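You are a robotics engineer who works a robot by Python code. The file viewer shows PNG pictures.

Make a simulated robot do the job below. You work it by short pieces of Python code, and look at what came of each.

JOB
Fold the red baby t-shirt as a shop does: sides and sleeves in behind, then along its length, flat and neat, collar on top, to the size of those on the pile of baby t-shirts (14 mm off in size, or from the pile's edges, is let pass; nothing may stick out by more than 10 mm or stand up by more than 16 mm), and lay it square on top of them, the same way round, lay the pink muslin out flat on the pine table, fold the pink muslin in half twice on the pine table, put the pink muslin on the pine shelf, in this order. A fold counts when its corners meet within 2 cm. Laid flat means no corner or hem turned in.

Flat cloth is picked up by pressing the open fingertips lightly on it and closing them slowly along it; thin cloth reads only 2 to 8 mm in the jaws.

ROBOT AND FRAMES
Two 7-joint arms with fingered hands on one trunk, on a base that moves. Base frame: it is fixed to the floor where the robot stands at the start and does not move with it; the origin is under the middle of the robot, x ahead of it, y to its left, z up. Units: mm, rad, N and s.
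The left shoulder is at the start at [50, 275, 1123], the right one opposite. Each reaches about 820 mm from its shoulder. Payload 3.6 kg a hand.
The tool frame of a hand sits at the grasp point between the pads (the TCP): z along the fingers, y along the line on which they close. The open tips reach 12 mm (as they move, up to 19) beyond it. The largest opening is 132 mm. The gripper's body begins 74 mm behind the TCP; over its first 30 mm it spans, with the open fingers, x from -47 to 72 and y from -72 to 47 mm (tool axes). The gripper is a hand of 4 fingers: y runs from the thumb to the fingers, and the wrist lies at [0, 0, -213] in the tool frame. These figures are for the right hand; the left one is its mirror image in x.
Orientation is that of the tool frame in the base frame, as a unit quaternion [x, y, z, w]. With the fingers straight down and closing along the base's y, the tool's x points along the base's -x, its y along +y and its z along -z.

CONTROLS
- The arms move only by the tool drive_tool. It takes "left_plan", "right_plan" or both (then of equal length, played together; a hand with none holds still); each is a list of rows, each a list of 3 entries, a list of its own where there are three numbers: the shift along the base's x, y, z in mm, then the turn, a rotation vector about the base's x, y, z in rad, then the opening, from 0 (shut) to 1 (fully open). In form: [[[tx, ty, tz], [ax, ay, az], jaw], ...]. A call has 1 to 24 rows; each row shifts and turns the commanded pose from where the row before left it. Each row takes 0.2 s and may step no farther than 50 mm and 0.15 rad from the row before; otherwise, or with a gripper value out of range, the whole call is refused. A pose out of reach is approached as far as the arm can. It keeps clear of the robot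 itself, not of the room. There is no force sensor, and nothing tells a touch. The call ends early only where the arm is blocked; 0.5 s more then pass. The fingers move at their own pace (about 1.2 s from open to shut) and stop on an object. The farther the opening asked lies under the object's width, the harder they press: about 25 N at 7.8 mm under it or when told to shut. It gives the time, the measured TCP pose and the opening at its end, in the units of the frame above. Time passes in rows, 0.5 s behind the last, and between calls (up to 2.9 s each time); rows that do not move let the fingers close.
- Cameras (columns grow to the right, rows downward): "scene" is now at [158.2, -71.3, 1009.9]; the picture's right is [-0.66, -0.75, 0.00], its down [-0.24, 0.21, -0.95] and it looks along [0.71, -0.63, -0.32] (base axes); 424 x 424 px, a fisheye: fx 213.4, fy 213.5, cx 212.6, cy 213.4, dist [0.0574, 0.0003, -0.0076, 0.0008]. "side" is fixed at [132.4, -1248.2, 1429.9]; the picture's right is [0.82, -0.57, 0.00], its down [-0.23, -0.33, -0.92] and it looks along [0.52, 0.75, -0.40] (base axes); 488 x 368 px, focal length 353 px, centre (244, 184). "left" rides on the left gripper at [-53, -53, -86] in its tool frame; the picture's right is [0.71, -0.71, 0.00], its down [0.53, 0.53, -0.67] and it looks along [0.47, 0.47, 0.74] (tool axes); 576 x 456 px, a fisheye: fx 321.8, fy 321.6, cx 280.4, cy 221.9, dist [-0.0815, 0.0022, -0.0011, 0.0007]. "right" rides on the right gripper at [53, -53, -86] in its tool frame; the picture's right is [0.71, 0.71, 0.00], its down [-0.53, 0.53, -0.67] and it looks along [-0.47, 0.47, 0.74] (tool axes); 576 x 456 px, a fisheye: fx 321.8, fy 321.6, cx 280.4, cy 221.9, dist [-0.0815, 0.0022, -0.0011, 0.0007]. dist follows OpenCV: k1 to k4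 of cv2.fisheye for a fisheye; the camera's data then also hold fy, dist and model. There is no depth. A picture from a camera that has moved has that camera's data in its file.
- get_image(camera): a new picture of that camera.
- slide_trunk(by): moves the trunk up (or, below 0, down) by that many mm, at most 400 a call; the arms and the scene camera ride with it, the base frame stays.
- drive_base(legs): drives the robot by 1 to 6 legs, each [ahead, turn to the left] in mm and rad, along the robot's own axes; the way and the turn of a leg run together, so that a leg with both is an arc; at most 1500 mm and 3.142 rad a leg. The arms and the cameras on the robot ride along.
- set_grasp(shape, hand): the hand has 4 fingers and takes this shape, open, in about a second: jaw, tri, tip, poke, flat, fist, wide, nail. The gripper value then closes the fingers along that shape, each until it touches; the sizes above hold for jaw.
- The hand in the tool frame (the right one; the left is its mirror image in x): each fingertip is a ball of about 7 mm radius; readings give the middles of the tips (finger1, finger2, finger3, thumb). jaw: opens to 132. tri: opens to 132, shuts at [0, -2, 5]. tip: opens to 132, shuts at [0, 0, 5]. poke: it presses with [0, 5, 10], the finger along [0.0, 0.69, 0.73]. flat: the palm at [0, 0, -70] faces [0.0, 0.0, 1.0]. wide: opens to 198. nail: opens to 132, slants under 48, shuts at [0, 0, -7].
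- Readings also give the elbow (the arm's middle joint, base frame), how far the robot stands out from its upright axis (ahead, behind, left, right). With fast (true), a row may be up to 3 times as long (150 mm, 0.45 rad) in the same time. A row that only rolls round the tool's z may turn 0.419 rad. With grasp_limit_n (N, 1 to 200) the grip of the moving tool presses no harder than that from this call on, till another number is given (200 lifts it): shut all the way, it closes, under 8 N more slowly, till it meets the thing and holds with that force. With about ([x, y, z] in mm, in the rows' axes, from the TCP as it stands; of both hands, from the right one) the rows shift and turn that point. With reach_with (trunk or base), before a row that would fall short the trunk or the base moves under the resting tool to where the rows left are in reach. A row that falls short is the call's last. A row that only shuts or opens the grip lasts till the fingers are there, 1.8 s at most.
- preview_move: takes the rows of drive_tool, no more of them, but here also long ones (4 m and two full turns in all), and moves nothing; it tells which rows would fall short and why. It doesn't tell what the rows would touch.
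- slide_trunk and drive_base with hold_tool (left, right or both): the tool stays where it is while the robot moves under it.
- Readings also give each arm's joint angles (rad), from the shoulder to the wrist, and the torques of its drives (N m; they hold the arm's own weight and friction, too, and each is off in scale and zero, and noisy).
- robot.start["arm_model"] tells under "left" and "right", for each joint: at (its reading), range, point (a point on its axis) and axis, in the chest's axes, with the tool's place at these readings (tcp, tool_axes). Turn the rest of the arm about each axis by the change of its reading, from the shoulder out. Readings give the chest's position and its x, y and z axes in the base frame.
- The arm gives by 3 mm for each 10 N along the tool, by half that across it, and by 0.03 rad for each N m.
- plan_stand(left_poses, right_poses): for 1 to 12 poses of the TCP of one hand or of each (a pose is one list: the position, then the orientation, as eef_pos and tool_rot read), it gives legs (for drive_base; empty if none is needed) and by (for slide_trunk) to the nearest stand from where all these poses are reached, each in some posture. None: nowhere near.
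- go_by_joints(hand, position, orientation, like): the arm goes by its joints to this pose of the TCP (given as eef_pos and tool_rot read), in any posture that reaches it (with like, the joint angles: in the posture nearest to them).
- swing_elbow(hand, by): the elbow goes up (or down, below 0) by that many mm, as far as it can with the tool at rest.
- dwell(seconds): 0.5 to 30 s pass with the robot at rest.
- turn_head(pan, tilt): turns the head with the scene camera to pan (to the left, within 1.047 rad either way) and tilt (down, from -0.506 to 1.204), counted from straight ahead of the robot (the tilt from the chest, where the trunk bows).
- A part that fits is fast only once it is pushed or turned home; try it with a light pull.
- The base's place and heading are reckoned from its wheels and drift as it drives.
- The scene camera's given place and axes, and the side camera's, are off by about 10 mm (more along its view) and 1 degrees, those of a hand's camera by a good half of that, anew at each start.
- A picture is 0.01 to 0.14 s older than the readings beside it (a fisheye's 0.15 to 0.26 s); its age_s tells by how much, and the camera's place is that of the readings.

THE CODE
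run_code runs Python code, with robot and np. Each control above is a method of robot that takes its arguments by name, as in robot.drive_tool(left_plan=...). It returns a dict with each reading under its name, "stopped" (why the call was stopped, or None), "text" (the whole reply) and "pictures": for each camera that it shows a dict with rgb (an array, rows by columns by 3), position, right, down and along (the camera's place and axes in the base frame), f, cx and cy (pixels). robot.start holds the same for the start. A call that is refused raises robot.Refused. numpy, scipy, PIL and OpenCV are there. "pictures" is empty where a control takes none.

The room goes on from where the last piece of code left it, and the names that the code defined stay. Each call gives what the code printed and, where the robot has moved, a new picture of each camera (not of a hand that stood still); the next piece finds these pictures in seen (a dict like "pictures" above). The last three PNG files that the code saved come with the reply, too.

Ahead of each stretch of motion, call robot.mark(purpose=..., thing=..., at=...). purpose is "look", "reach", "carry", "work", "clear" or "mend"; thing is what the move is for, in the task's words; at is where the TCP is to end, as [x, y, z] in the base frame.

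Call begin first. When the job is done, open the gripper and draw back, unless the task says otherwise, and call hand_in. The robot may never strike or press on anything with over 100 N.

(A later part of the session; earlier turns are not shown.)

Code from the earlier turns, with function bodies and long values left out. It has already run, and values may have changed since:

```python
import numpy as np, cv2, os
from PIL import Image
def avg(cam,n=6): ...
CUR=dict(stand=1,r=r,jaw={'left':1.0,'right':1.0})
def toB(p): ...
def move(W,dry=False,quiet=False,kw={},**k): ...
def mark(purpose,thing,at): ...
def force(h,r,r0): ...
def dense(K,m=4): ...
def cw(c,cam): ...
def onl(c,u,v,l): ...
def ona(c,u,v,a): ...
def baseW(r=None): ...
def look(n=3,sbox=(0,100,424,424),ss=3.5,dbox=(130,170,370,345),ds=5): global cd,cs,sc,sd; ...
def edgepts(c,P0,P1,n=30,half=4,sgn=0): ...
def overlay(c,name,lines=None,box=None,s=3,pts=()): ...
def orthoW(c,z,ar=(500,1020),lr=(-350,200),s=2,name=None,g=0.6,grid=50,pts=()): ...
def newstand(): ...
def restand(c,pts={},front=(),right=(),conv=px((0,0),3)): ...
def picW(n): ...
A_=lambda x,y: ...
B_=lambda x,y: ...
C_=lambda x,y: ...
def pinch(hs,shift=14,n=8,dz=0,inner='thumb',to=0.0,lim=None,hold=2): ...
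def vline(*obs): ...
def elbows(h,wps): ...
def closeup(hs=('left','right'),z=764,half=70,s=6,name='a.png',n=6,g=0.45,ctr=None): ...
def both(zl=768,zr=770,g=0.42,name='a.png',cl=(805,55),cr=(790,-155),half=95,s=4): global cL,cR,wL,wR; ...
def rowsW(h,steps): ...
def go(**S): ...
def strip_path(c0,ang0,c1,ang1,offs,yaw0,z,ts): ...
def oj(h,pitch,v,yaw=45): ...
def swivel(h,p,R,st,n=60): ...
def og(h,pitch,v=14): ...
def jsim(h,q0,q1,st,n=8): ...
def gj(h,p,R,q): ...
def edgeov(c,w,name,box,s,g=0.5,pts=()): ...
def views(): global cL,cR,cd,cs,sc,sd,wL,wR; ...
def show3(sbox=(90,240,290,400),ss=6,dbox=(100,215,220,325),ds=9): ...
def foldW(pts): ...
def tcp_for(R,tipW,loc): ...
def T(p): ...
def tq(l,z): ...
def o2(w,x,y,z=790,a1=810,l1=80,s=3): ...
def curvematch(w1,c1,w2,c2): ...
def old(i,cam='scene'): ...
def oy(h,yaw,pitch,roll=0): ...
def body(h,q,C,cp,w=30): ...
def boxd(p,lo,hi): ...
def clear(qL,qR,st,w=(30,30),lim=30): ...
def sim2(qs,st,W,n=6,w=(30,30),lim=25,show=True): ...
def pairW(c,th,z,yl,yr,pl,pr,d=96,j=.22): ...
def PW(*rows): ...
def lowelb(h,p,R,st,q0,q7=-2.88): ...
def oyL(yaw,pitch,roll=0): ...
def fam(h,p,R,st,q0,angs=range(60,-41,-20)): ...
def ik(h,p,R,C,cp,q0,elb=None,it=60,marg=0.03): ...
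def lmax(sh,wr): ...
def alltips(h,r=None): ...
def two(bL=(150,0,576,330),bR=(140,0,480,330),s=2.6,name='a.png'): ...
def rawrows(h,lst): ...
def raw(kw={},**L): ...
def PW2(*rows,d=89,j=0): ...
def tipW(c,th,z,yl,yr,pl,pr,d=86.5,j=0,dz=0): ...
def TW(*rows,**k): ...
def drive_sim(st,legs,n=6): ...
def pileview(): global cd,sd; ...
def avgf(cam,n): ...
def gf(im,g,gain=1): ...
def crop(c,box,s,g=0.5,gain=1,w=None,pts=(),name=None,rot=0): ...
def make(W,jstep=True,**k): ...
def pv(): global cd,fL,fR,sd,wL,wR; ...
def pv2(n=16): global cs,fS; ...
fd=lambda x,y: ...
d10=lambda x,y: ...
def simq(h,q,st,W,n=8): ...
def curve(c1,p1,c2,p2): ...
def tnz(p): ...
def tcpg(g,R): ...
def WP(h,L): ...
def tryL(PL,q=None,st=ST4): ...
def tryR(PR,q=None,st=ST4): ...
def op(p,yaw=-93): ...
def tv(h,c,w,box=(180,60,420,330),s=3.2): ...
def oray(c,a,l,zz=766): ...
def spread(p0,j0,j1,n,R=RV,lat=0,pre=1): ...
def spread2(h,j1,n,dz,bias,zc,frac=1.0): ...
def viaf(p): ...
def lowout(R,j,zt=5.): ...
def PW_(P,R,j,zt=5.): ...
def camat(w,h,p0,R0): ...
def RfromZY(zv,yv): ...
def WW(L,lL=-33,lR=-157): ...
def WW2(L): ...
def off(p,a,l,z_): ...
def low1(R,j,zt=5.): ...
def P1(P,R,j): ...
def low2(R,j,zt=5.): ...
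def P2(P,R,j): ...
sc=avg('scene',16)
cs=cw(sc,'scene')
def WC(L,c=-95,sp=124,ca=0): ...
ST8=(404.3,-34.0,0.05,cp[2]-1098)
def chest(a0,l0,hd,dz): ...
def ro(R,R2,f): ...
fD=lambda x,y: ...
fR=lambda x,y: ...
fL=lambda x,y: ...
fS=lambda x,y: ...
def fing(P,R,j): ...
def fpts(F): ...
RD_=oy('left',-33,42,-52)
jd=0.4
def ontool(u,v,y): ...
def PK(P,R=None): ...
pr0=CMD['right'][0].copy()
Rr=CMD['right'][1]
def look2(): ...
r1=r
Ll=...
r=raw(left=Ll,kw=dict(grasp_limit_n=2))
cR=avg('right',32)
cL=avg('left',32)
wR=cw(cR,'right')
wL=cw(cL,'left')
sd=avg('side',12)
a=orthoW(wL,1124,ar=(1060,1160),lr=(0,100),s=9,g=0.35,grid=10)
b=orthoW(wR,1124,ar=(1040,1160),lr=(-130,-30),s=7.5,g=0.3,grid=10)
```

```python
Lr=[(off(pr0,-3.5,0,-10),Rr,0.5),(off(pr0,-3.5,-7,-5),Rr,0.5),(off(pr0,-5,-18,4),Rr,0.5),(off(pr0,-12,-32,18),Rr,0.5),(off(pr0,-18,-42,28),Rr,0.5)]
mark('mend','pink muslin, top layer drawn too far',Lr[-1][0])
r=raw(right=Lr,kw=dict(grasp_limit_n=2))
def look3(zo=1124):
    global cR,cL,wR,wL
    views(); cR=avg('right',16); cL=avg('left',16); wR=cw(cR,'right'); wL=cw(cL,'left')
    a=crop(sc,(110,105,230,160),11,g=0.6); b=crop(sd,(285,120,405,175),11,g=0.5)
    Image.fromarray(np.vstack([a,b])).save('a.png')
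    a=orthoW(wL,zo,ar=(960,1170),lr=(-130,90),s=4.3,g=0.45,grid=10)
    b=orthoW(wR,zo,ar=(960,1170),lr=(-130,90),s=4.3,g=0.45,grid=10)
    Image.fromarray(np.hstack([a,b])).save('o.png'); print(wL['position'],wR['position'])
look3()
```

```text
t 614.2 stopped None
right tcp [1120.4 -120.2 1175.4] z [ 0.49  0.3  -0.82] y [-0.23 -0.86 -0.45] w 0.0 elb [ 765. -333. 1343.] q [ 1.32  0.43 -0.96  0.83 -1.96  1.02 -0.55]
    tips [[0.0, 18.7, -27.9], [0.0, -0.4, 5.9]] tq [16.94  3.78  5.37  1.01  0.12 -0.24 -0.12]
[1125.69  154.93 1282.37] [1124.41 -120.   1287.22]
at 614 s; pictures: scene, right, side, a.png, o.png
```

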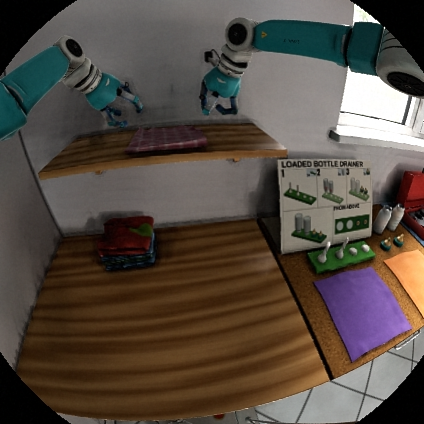

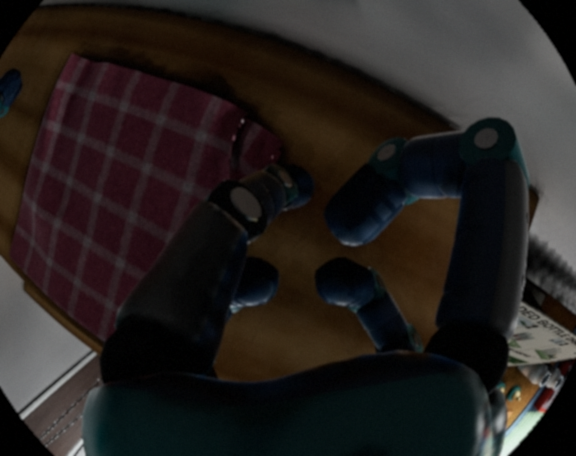

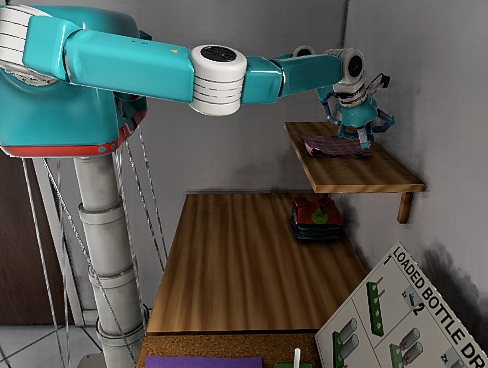

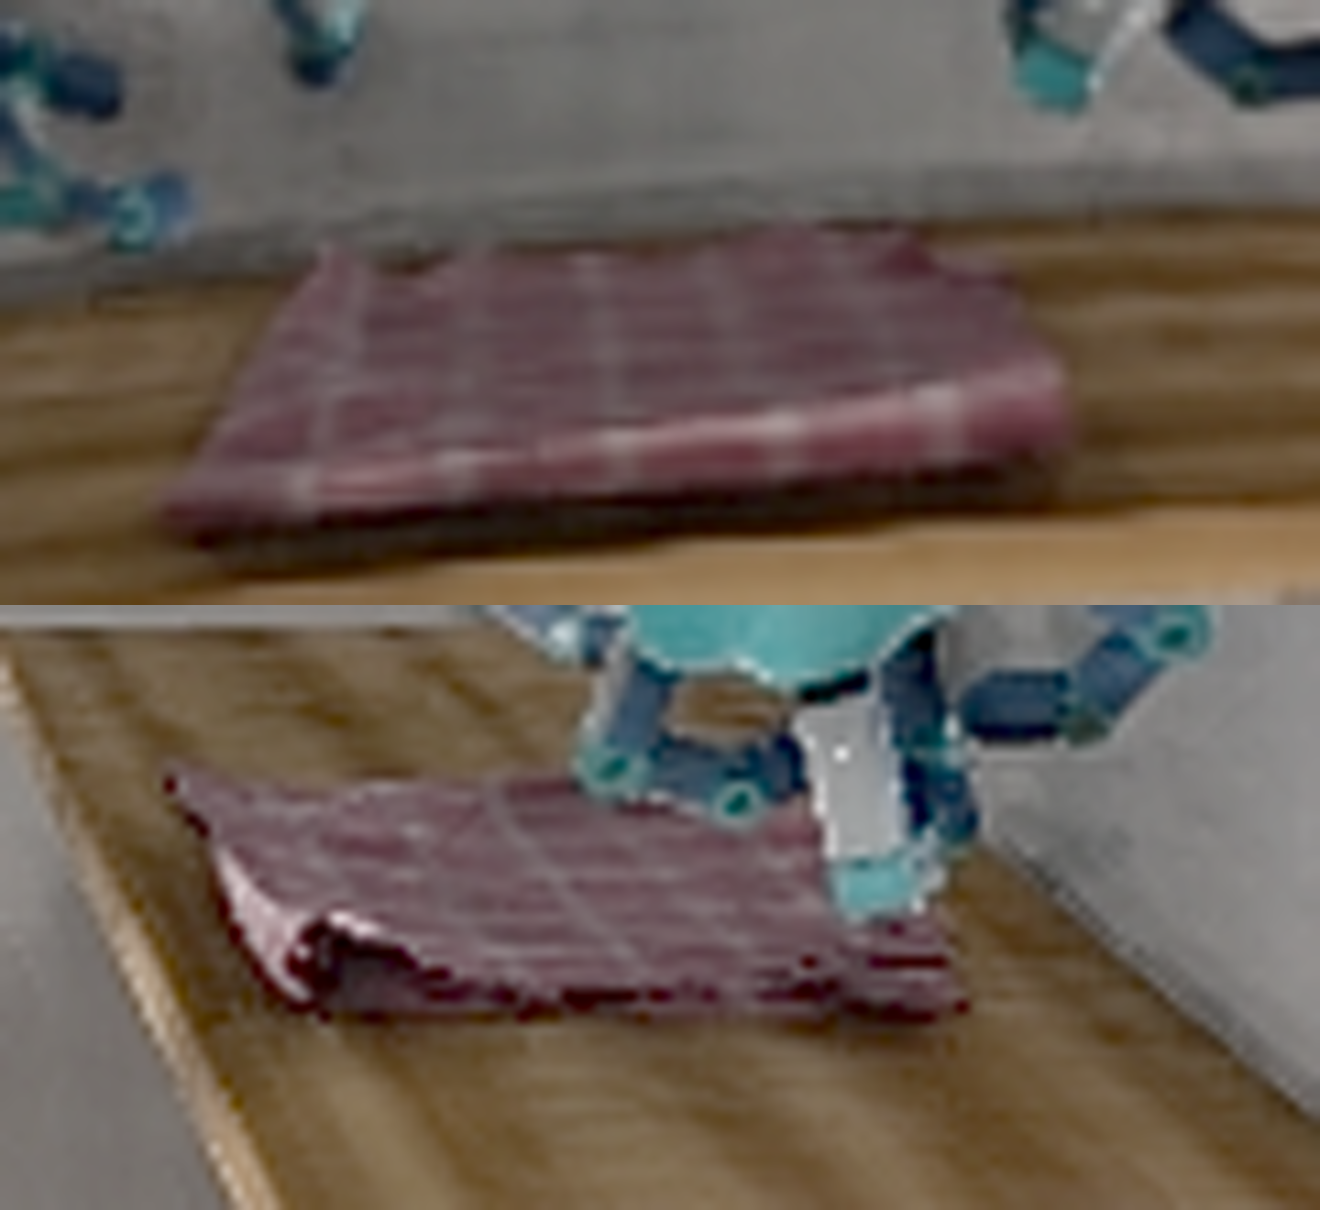

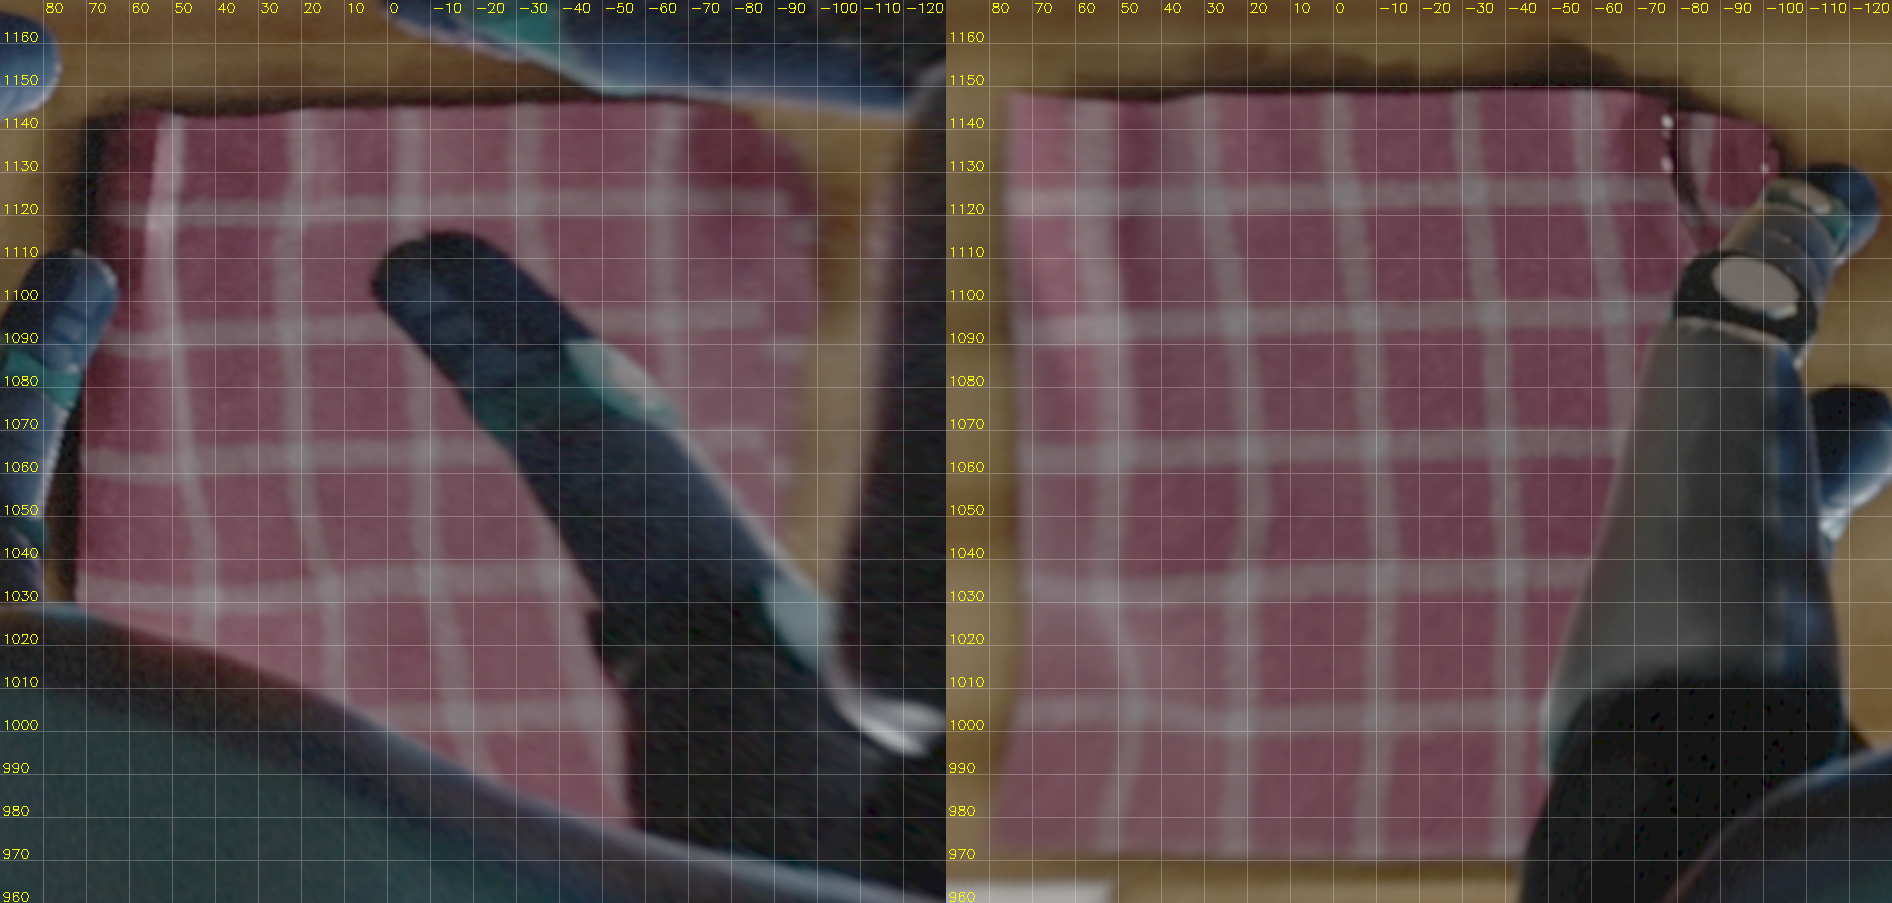

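```python
tk=np.array([0,-0.4,5.9])
W={'right':[PK((1116,-85,1156)),PK((1114,-62,1146)),PK((1114,-60,1137))]}
mark('mend','pink muslin, draw the top layer back',W['right'][-1][0])
r=move(W,step=20,kw=dict(grasp_limit_n=2)); r3=r
print(np.round(alltips('right')[3],1))
r=raw(right=[PK((1114,-60,1133.5)),PK((1114,-60,1131))],kw=dict(grasp_limit_n=2))
print(force('right',r,r3).round(1),np.round(alltips('right')[3],1))
look3()
```

```text
t 616.2 stopped None
right tcp [1111.4  -62.1 1140.8] z [ 0.49  0.3  -0.82] y [-0.24 -0.86 -0.45] w 0.0 elb [ 763. -283. 1332.] q [ 1.33  0.28 -1.01  0.7  -2.01  0.95 -0.5 ]
    tips [[0.0, 18.7, -27.9], [0.0, -0.4, 5.9]] tq [16.47  4.25  4.54  1.73  0.06 -0.35 -0.04]
[1114.3  -60.1 1136.1]
t 617.2 stopped None
right tcp [1111.4  -62.4 1135.3] z [ 0.49  0.29 -0.82] y [-0.23 -0.86 -0.45] w 0.0 elb [ 762. -282. 1330.] q [ 1.33  0.27 -1.01  0.68 -2.01  0.94 -0.51]
    tips [[0.0, 18.7, -27.9], [0.0, -0.4, 5.9]] tq [16.13  3.17  4.69  0.81  0.11 -0.23 -0.06]
[-2.8 -1.9  2.2] [1114.4  -60.3 1130.6]
[1125.61  154.87 1282.47] [1115.91  -62.21 1246.94]
at 617 s; pictures: scene, right, side, a.png, o.png
```

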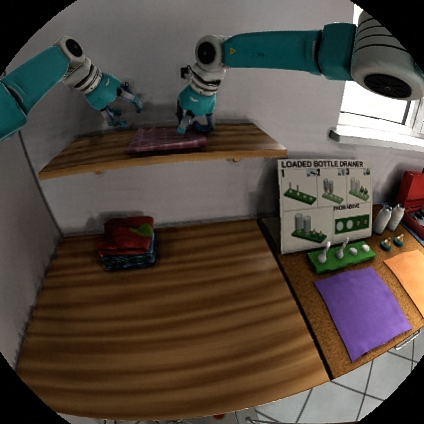

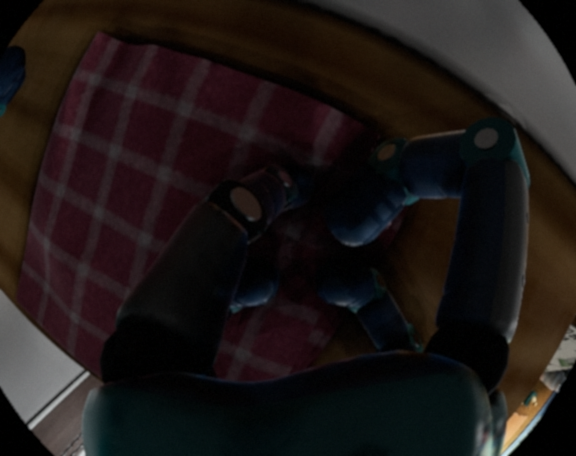

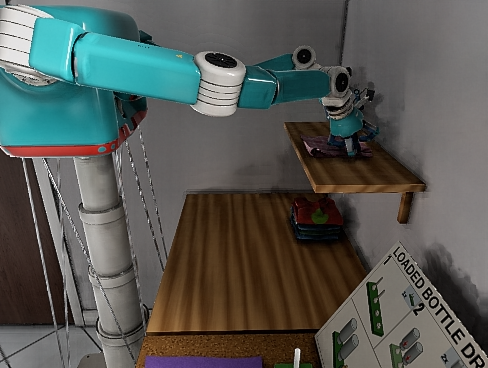

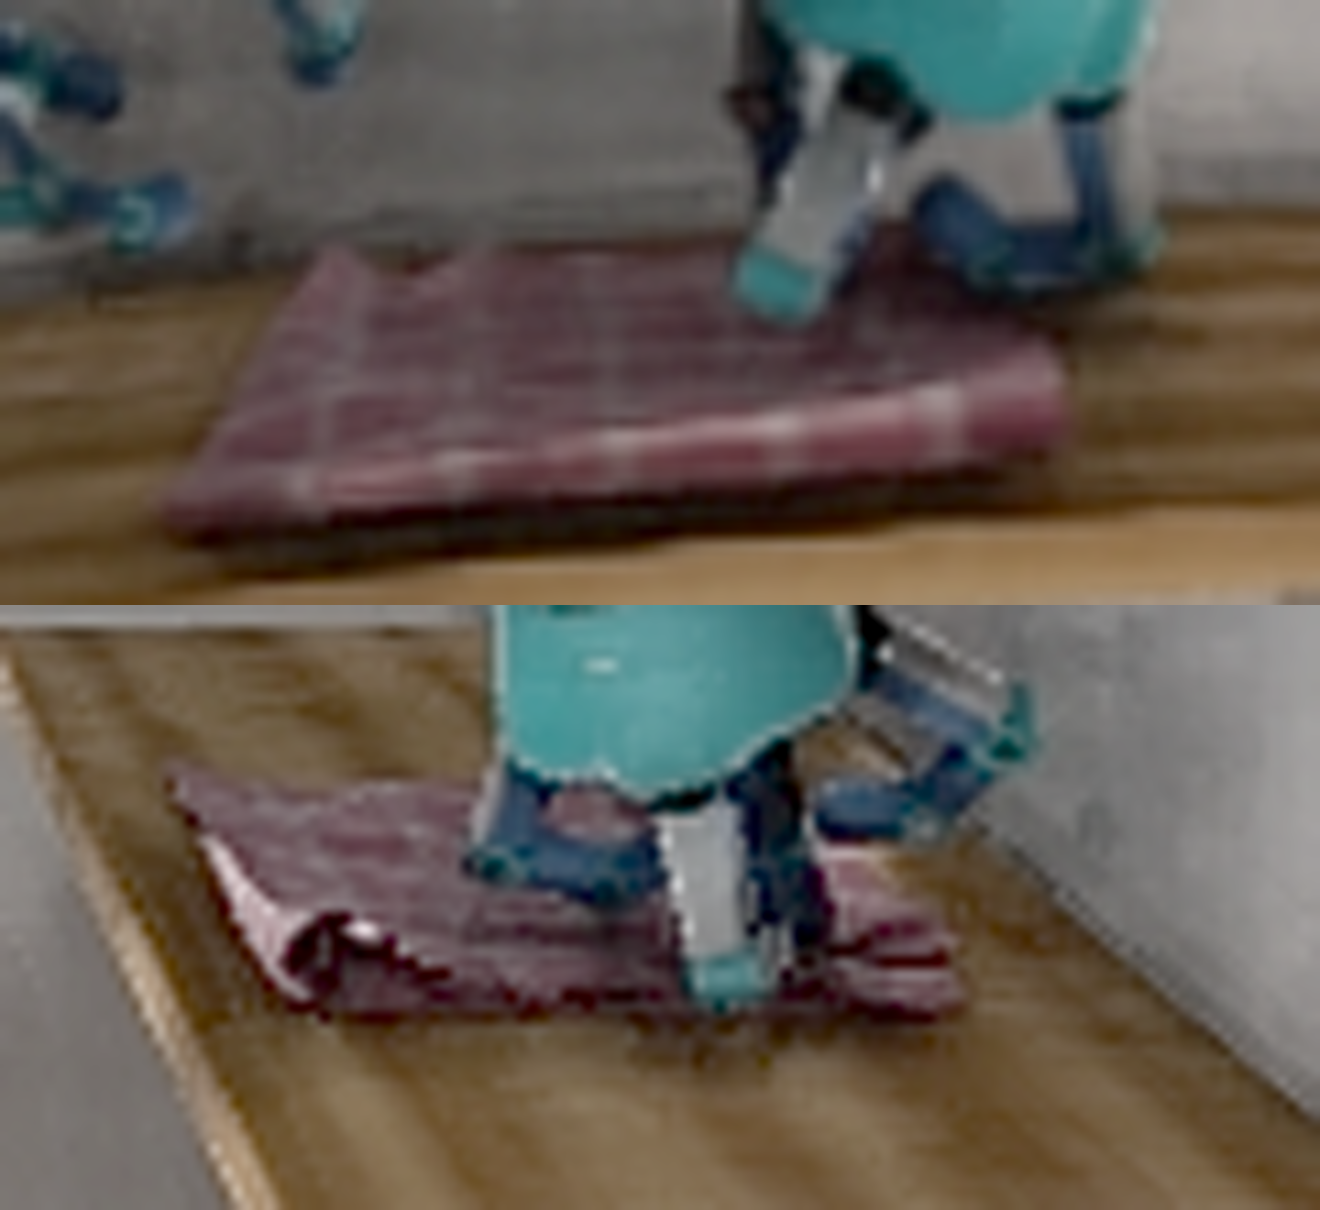

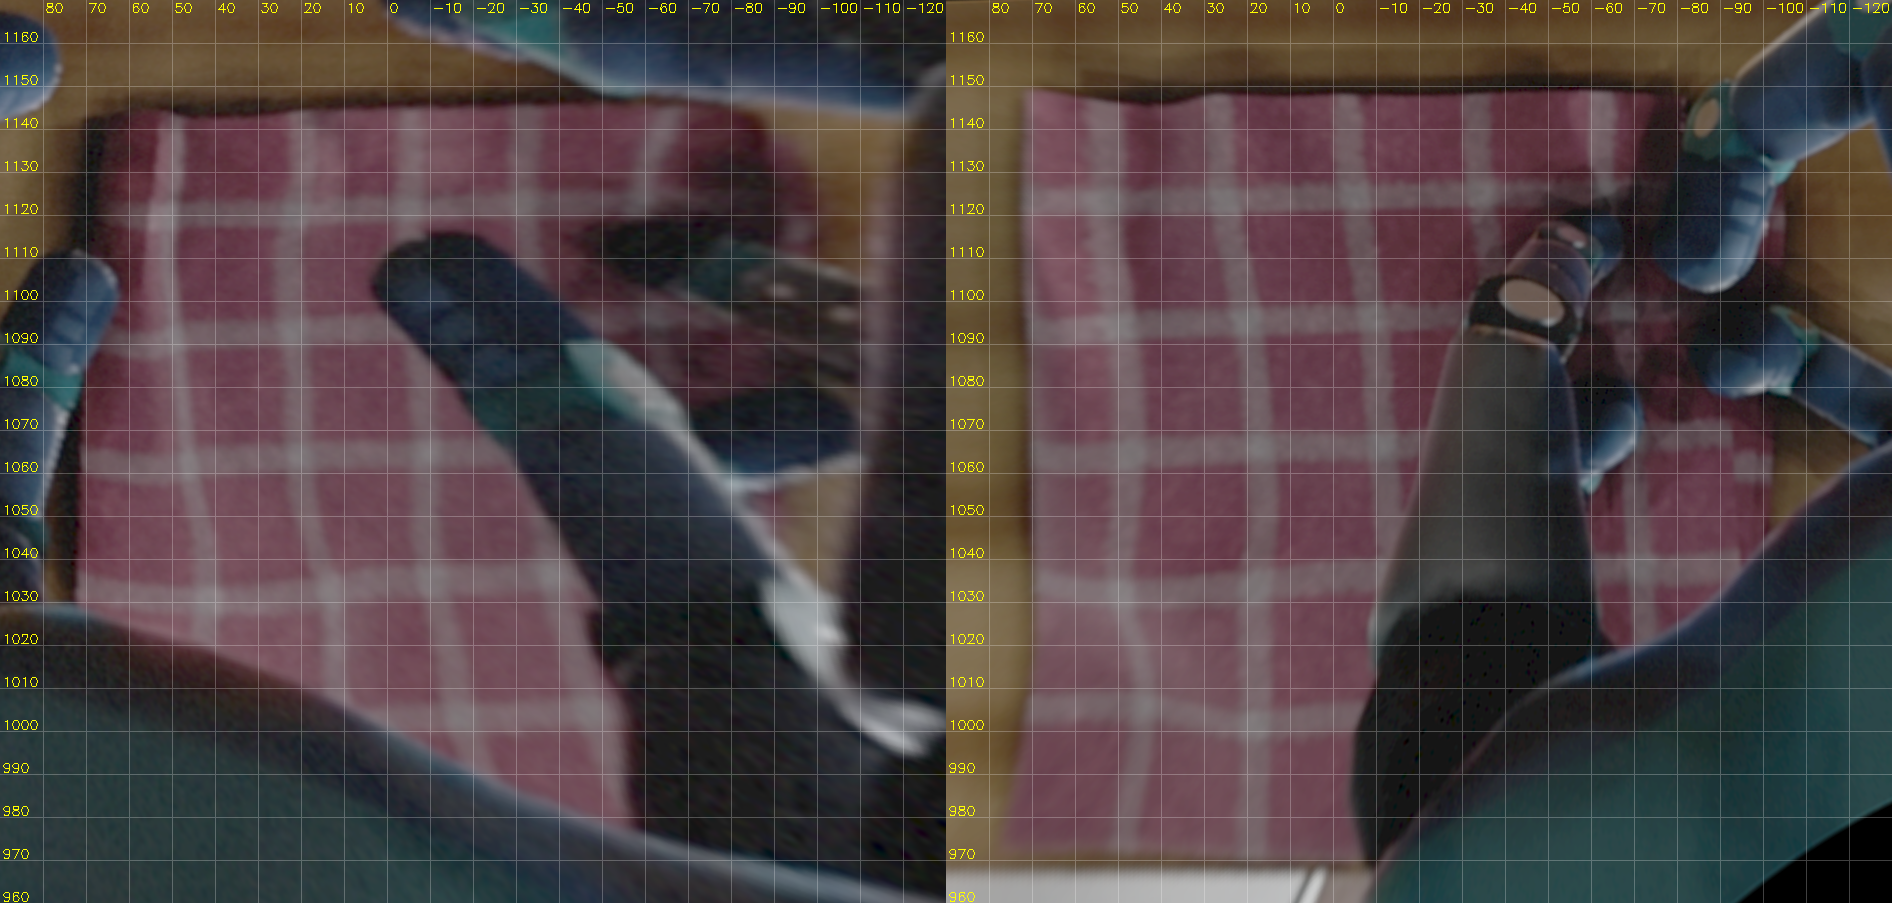

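```python
old={'L':(dict(wL),),'R':(dict(wR),)}
r=raw(right=[PK((1113,-62,1131)),PK((1112,-64,1131)),PK((1111.2,-65.6,1131))],kw=dict(grasp_limit_n=2))
print(force('right',r,r3).round(1),np.round(alltips('right')[3],1))
look3()
```

```text
t 618.1 stopped None
right tcp [1108.4  -68.1 1135.3] z [ 0.49  0.3  -0.82] y [-0.24 -0.86 -0.45] w 0.0 elb [ 763. -293. 1327.] q [ 1.31  0.3  -1.02  0.75 -2.02  0.95 -0.48]
    tips [[0.0, 18.7, -27.9], [-0.3, 0.1, 4.6]] tq [16.38  3.9   4.68  1.15  0.02 -0.22 -0.04]
[-1.5 -0.7  0.9] [1110.4  -66.7 1131.4]
[1125.75  154.85 1282.37] [1112.47  -67.98 1246.94]
at 618 s; pictures: scene, right, side, a.png, o.png
```

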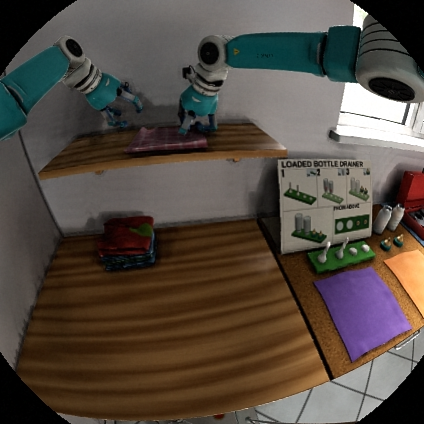

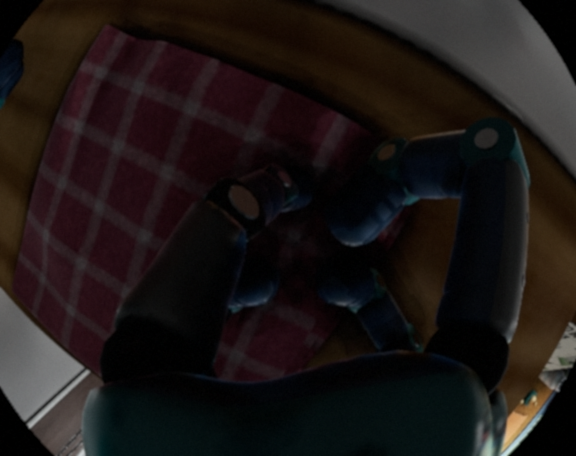

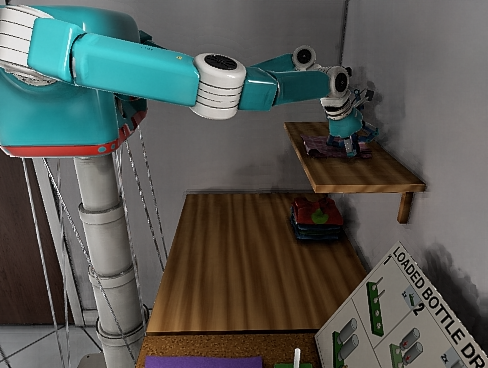

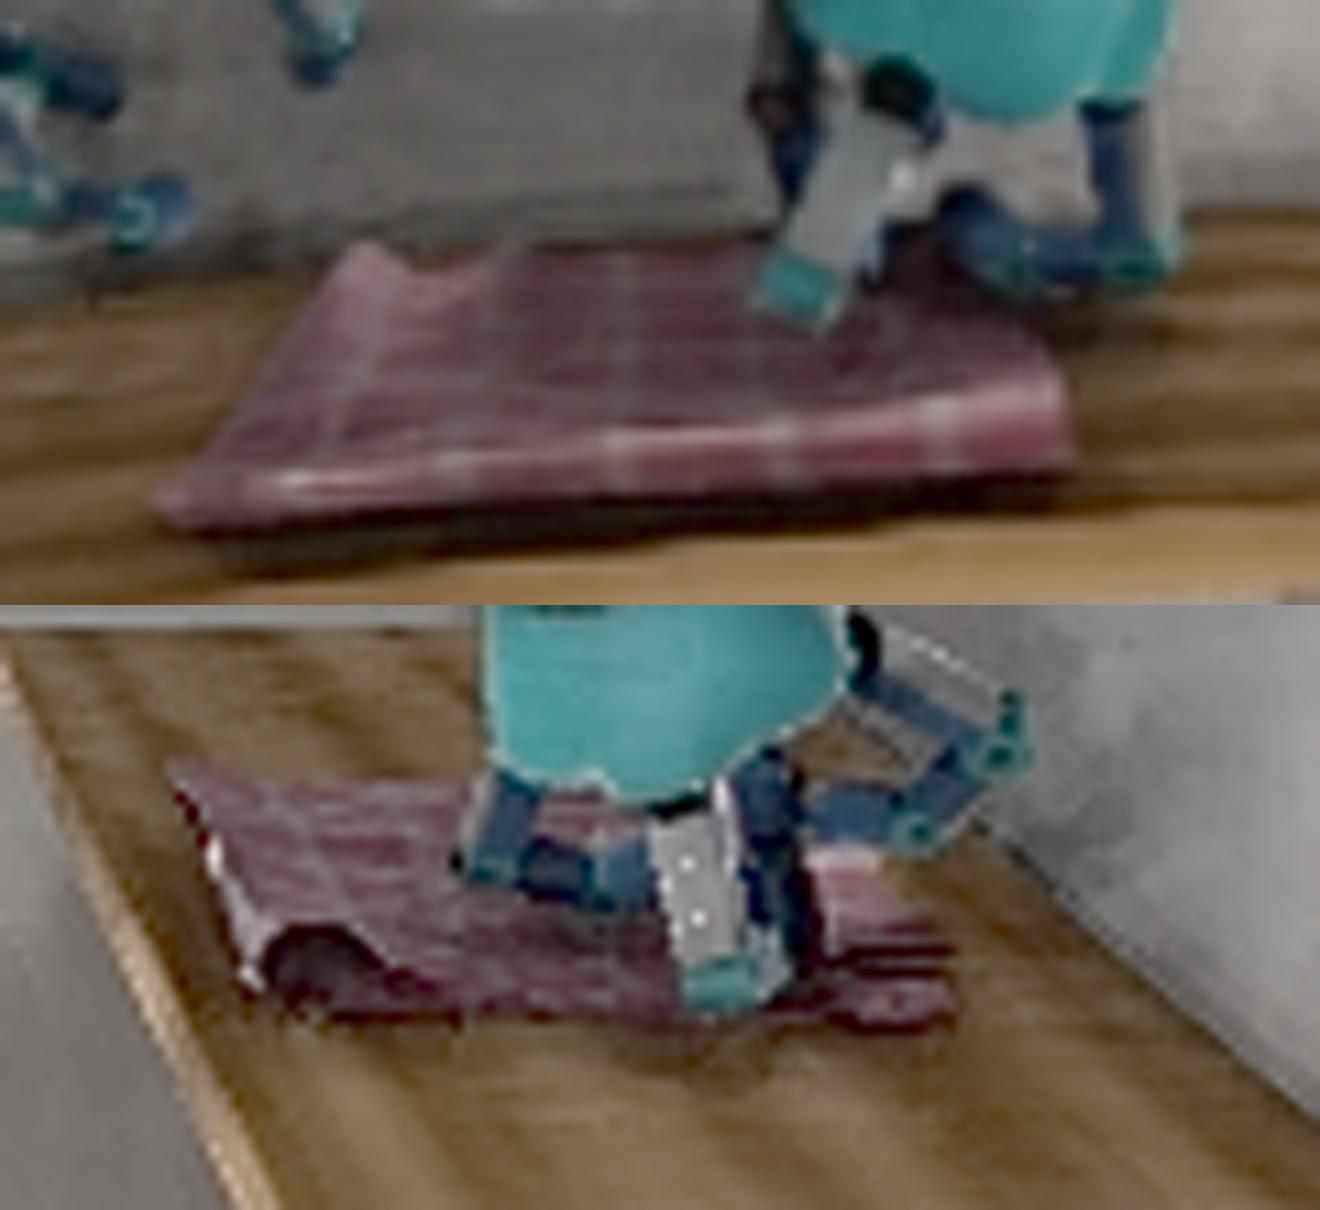

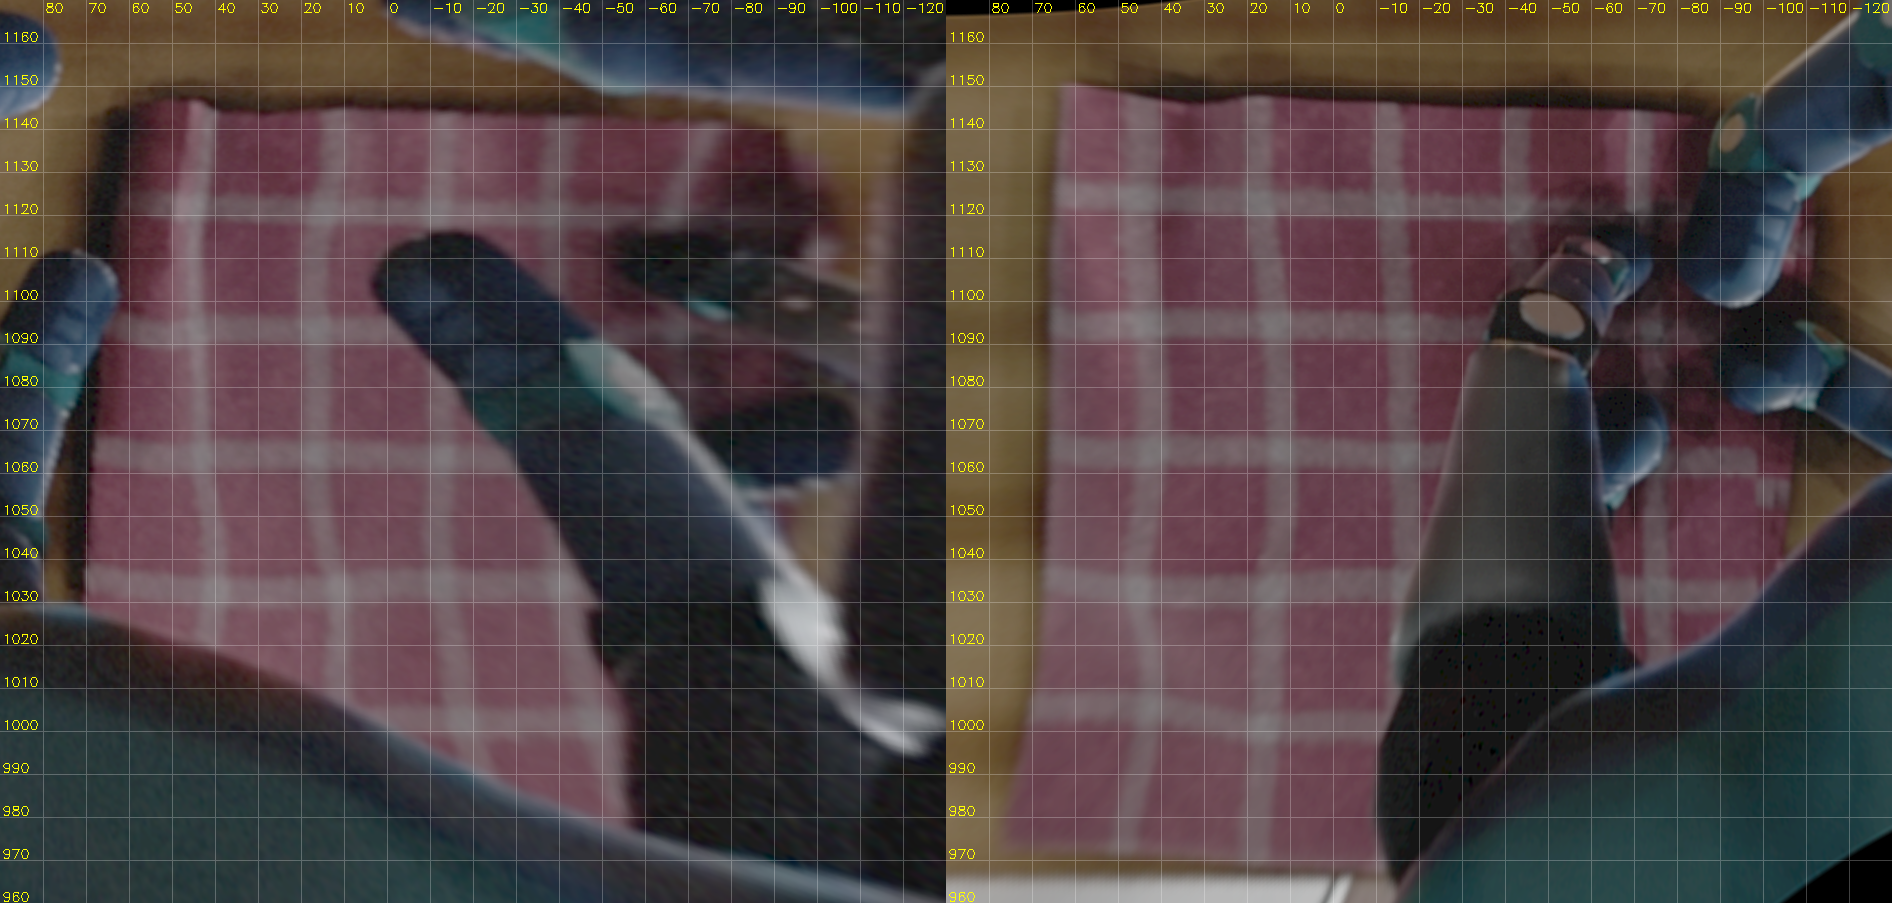

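```python
RH=oy('left',-28,41,-20); jh=0.5; RQ2=oy('right',31,54,-83)
W={'left':[P1((1116,80,1158),oy('left',-31,41.5,-38),jh),P1((1126,64,1152),RH,jh),P1((1130,60,1145),RH,jh)],
   'right':[PK((1111.2,-65.6,1143)),PK((1126,-68,1147),RQ2),PK((1134,-69,1141),RQ2)]}
qs={h:np.array(CUR['r'][h+'_joint angles']) for h in ('left','right')}
q2=sim2(qs,ST8,{'left':W['left']+[P1((1130,59,1128),RH,jh)],'right':[(p,R,0.1) for p,R,j in W['right']+[PK((1134,-69,1131),RQ2)]]},n=4,lim=22)
F=fing(*P1((1130,59,1128),RH,jh)); print(F.round())
```

```text
l [1133.   64. 1191.] err 0 elb [ 714.  182. 1272.] wr [ 995.  147. 1333.] [ 1.15 -0.09  0.32  0.81  0.19 -1.11  2.56]
r [1108.  -68. 1148.] err 0 elb [ 768. -301. 1331.] wr [1002. -131. 1324.] [ 1.31  0.34 -1.02  0.82 -2.02  0.98 -0.44]
      {'Rfing-shelf': 2, 'Lfing-wallB': 21}
l [1136.   40. 1183.] err 0 elb [ 713.  174. 1274.] wr [ 993.  116. 1324.] [ 1.16 -0.11  0.23  0.76  0.18 -1.02  2.38]
r [1123.  -70. 1152.] err 0 elb [ 768. -287. 1336.] wr [1014. -135. 1325.] [ 1.34  0.3  -1.    0.7  -1.99  0.94 -0.53]
      {'Rfing-shelf': 10, 'Lfing-wallB': 15}
l [1140.   36. 1176.] err 0 elb [ 716.  173. 1281.] wr [ 997.  112. 1317.] [ 1.19 -0.1   0.23  0.69  0.18 -0.97  2.37]
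r [1131.  -71. 1146.] err 0 elb [ 767. -272. 1337.] wr [1022. -136. 1319.] [ 1.36  0.25 -0.98  0.58 -1.96  0.92 -0.61]
      {'Rfing-shelf': 6, 'Lfing-wallB': 11, 'Lfing-shelf': 16, 'Rcam-wallB': 20}
l [1140.   35. 1159.] err 0 elb [ 715.  173. 1278.] wr [ 997.  111. 1300.] [ 1.18 -0.11  0.23  0.65  0.18 -0.93  2.36]
r [1131.  -71. 1136.] err 0 elb [ 766. -268. 1333.] wr [1022. -136. 1309.] [ 1.35  0.24 -0.98  0.55 -1.96  0.9  -0.63]
      {'Rfing-shelf': -4, 'Lfing-shelf': -1, 'Lfing-wallB': 11, 'Rcam-wallB': 20}
[[[1116.    6. 1143.]
  [1100.    3. 1148.]
  [1073.    7. 1164.]
  [1063.   42. 1202.]]

 [[1130.   59. 1128.]
  [1118.   71. 1129.]
  [1094.   89. 1141.]
  [1074.   85. 1190.]]

 [[1170.   60. 1168.]
  [1169.   72. 1180.]
  [1156.   90. 1203.]
  [1107.   86. 1223.]]

 [[1156.    7. 1183.]
  [1151.    4. 1199.]
  [1135.    8. 1226.]
  [1096.   42. 1235.]]]
at 618 s; pictures: none, as the robot has not moved
```

```python
W['left'][-1]=P1((1132,60,1145),RH,jh)
mark('mend','pink muslin, hold the left corner',W['left'][-1][0])
r=move(W,step=18,kw=dict(grasp_limit_n=2)); r3=r
print(np.round(alltips('right')[3],1),np.round(alltips('left')[1],1))
look3()
crop(cL,(130,120,450,340),4.5,g=0.4,w=wL,pts=alltips('left'),name='b.png')
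```

```text
t 619.8 stopped None
left tcp [1141.2   36.3 1174.6] z [ 0.67 -0.35 -0.66] y [-0.33  0.65 -0.68] w 64.8 elb [ 717.  172. 1292.] q [ 1.22 -0.09  0.25  0.62  0.19 -0.94  2.36]
    tips [[0.0, 39.7, 5.2], [-0.2, -38.8, 5.8]] tq [14.81  1.93 -0.16  4.62  0.08  0.42  0.07]
right tcp [1131.1  -71.5 1145.7] z [ 0.5   0.3  -0.81] y [-0.23 -0.86 -0.46] w 0.0 elb [ 762. -257. 1344.] q [ 1.39  0.21 -0.97  0.47 -1.93  0.9  -0.68]
    tips [[0.0, 18.7, -27.9], [-0.3, 0.1, 4.6]] tq [16.55  4.63  3.77  1.41 -0.04 -0.3   0.01]
[1133.2  -70.  1141.8] [1131.7   60.3 1144. ]
[1132.35   70.39 1286.88] [1134.5   -72.23 1257.27]
at 620 s; pictures: scene, right, left, side, a.png, o.png, b.png
```

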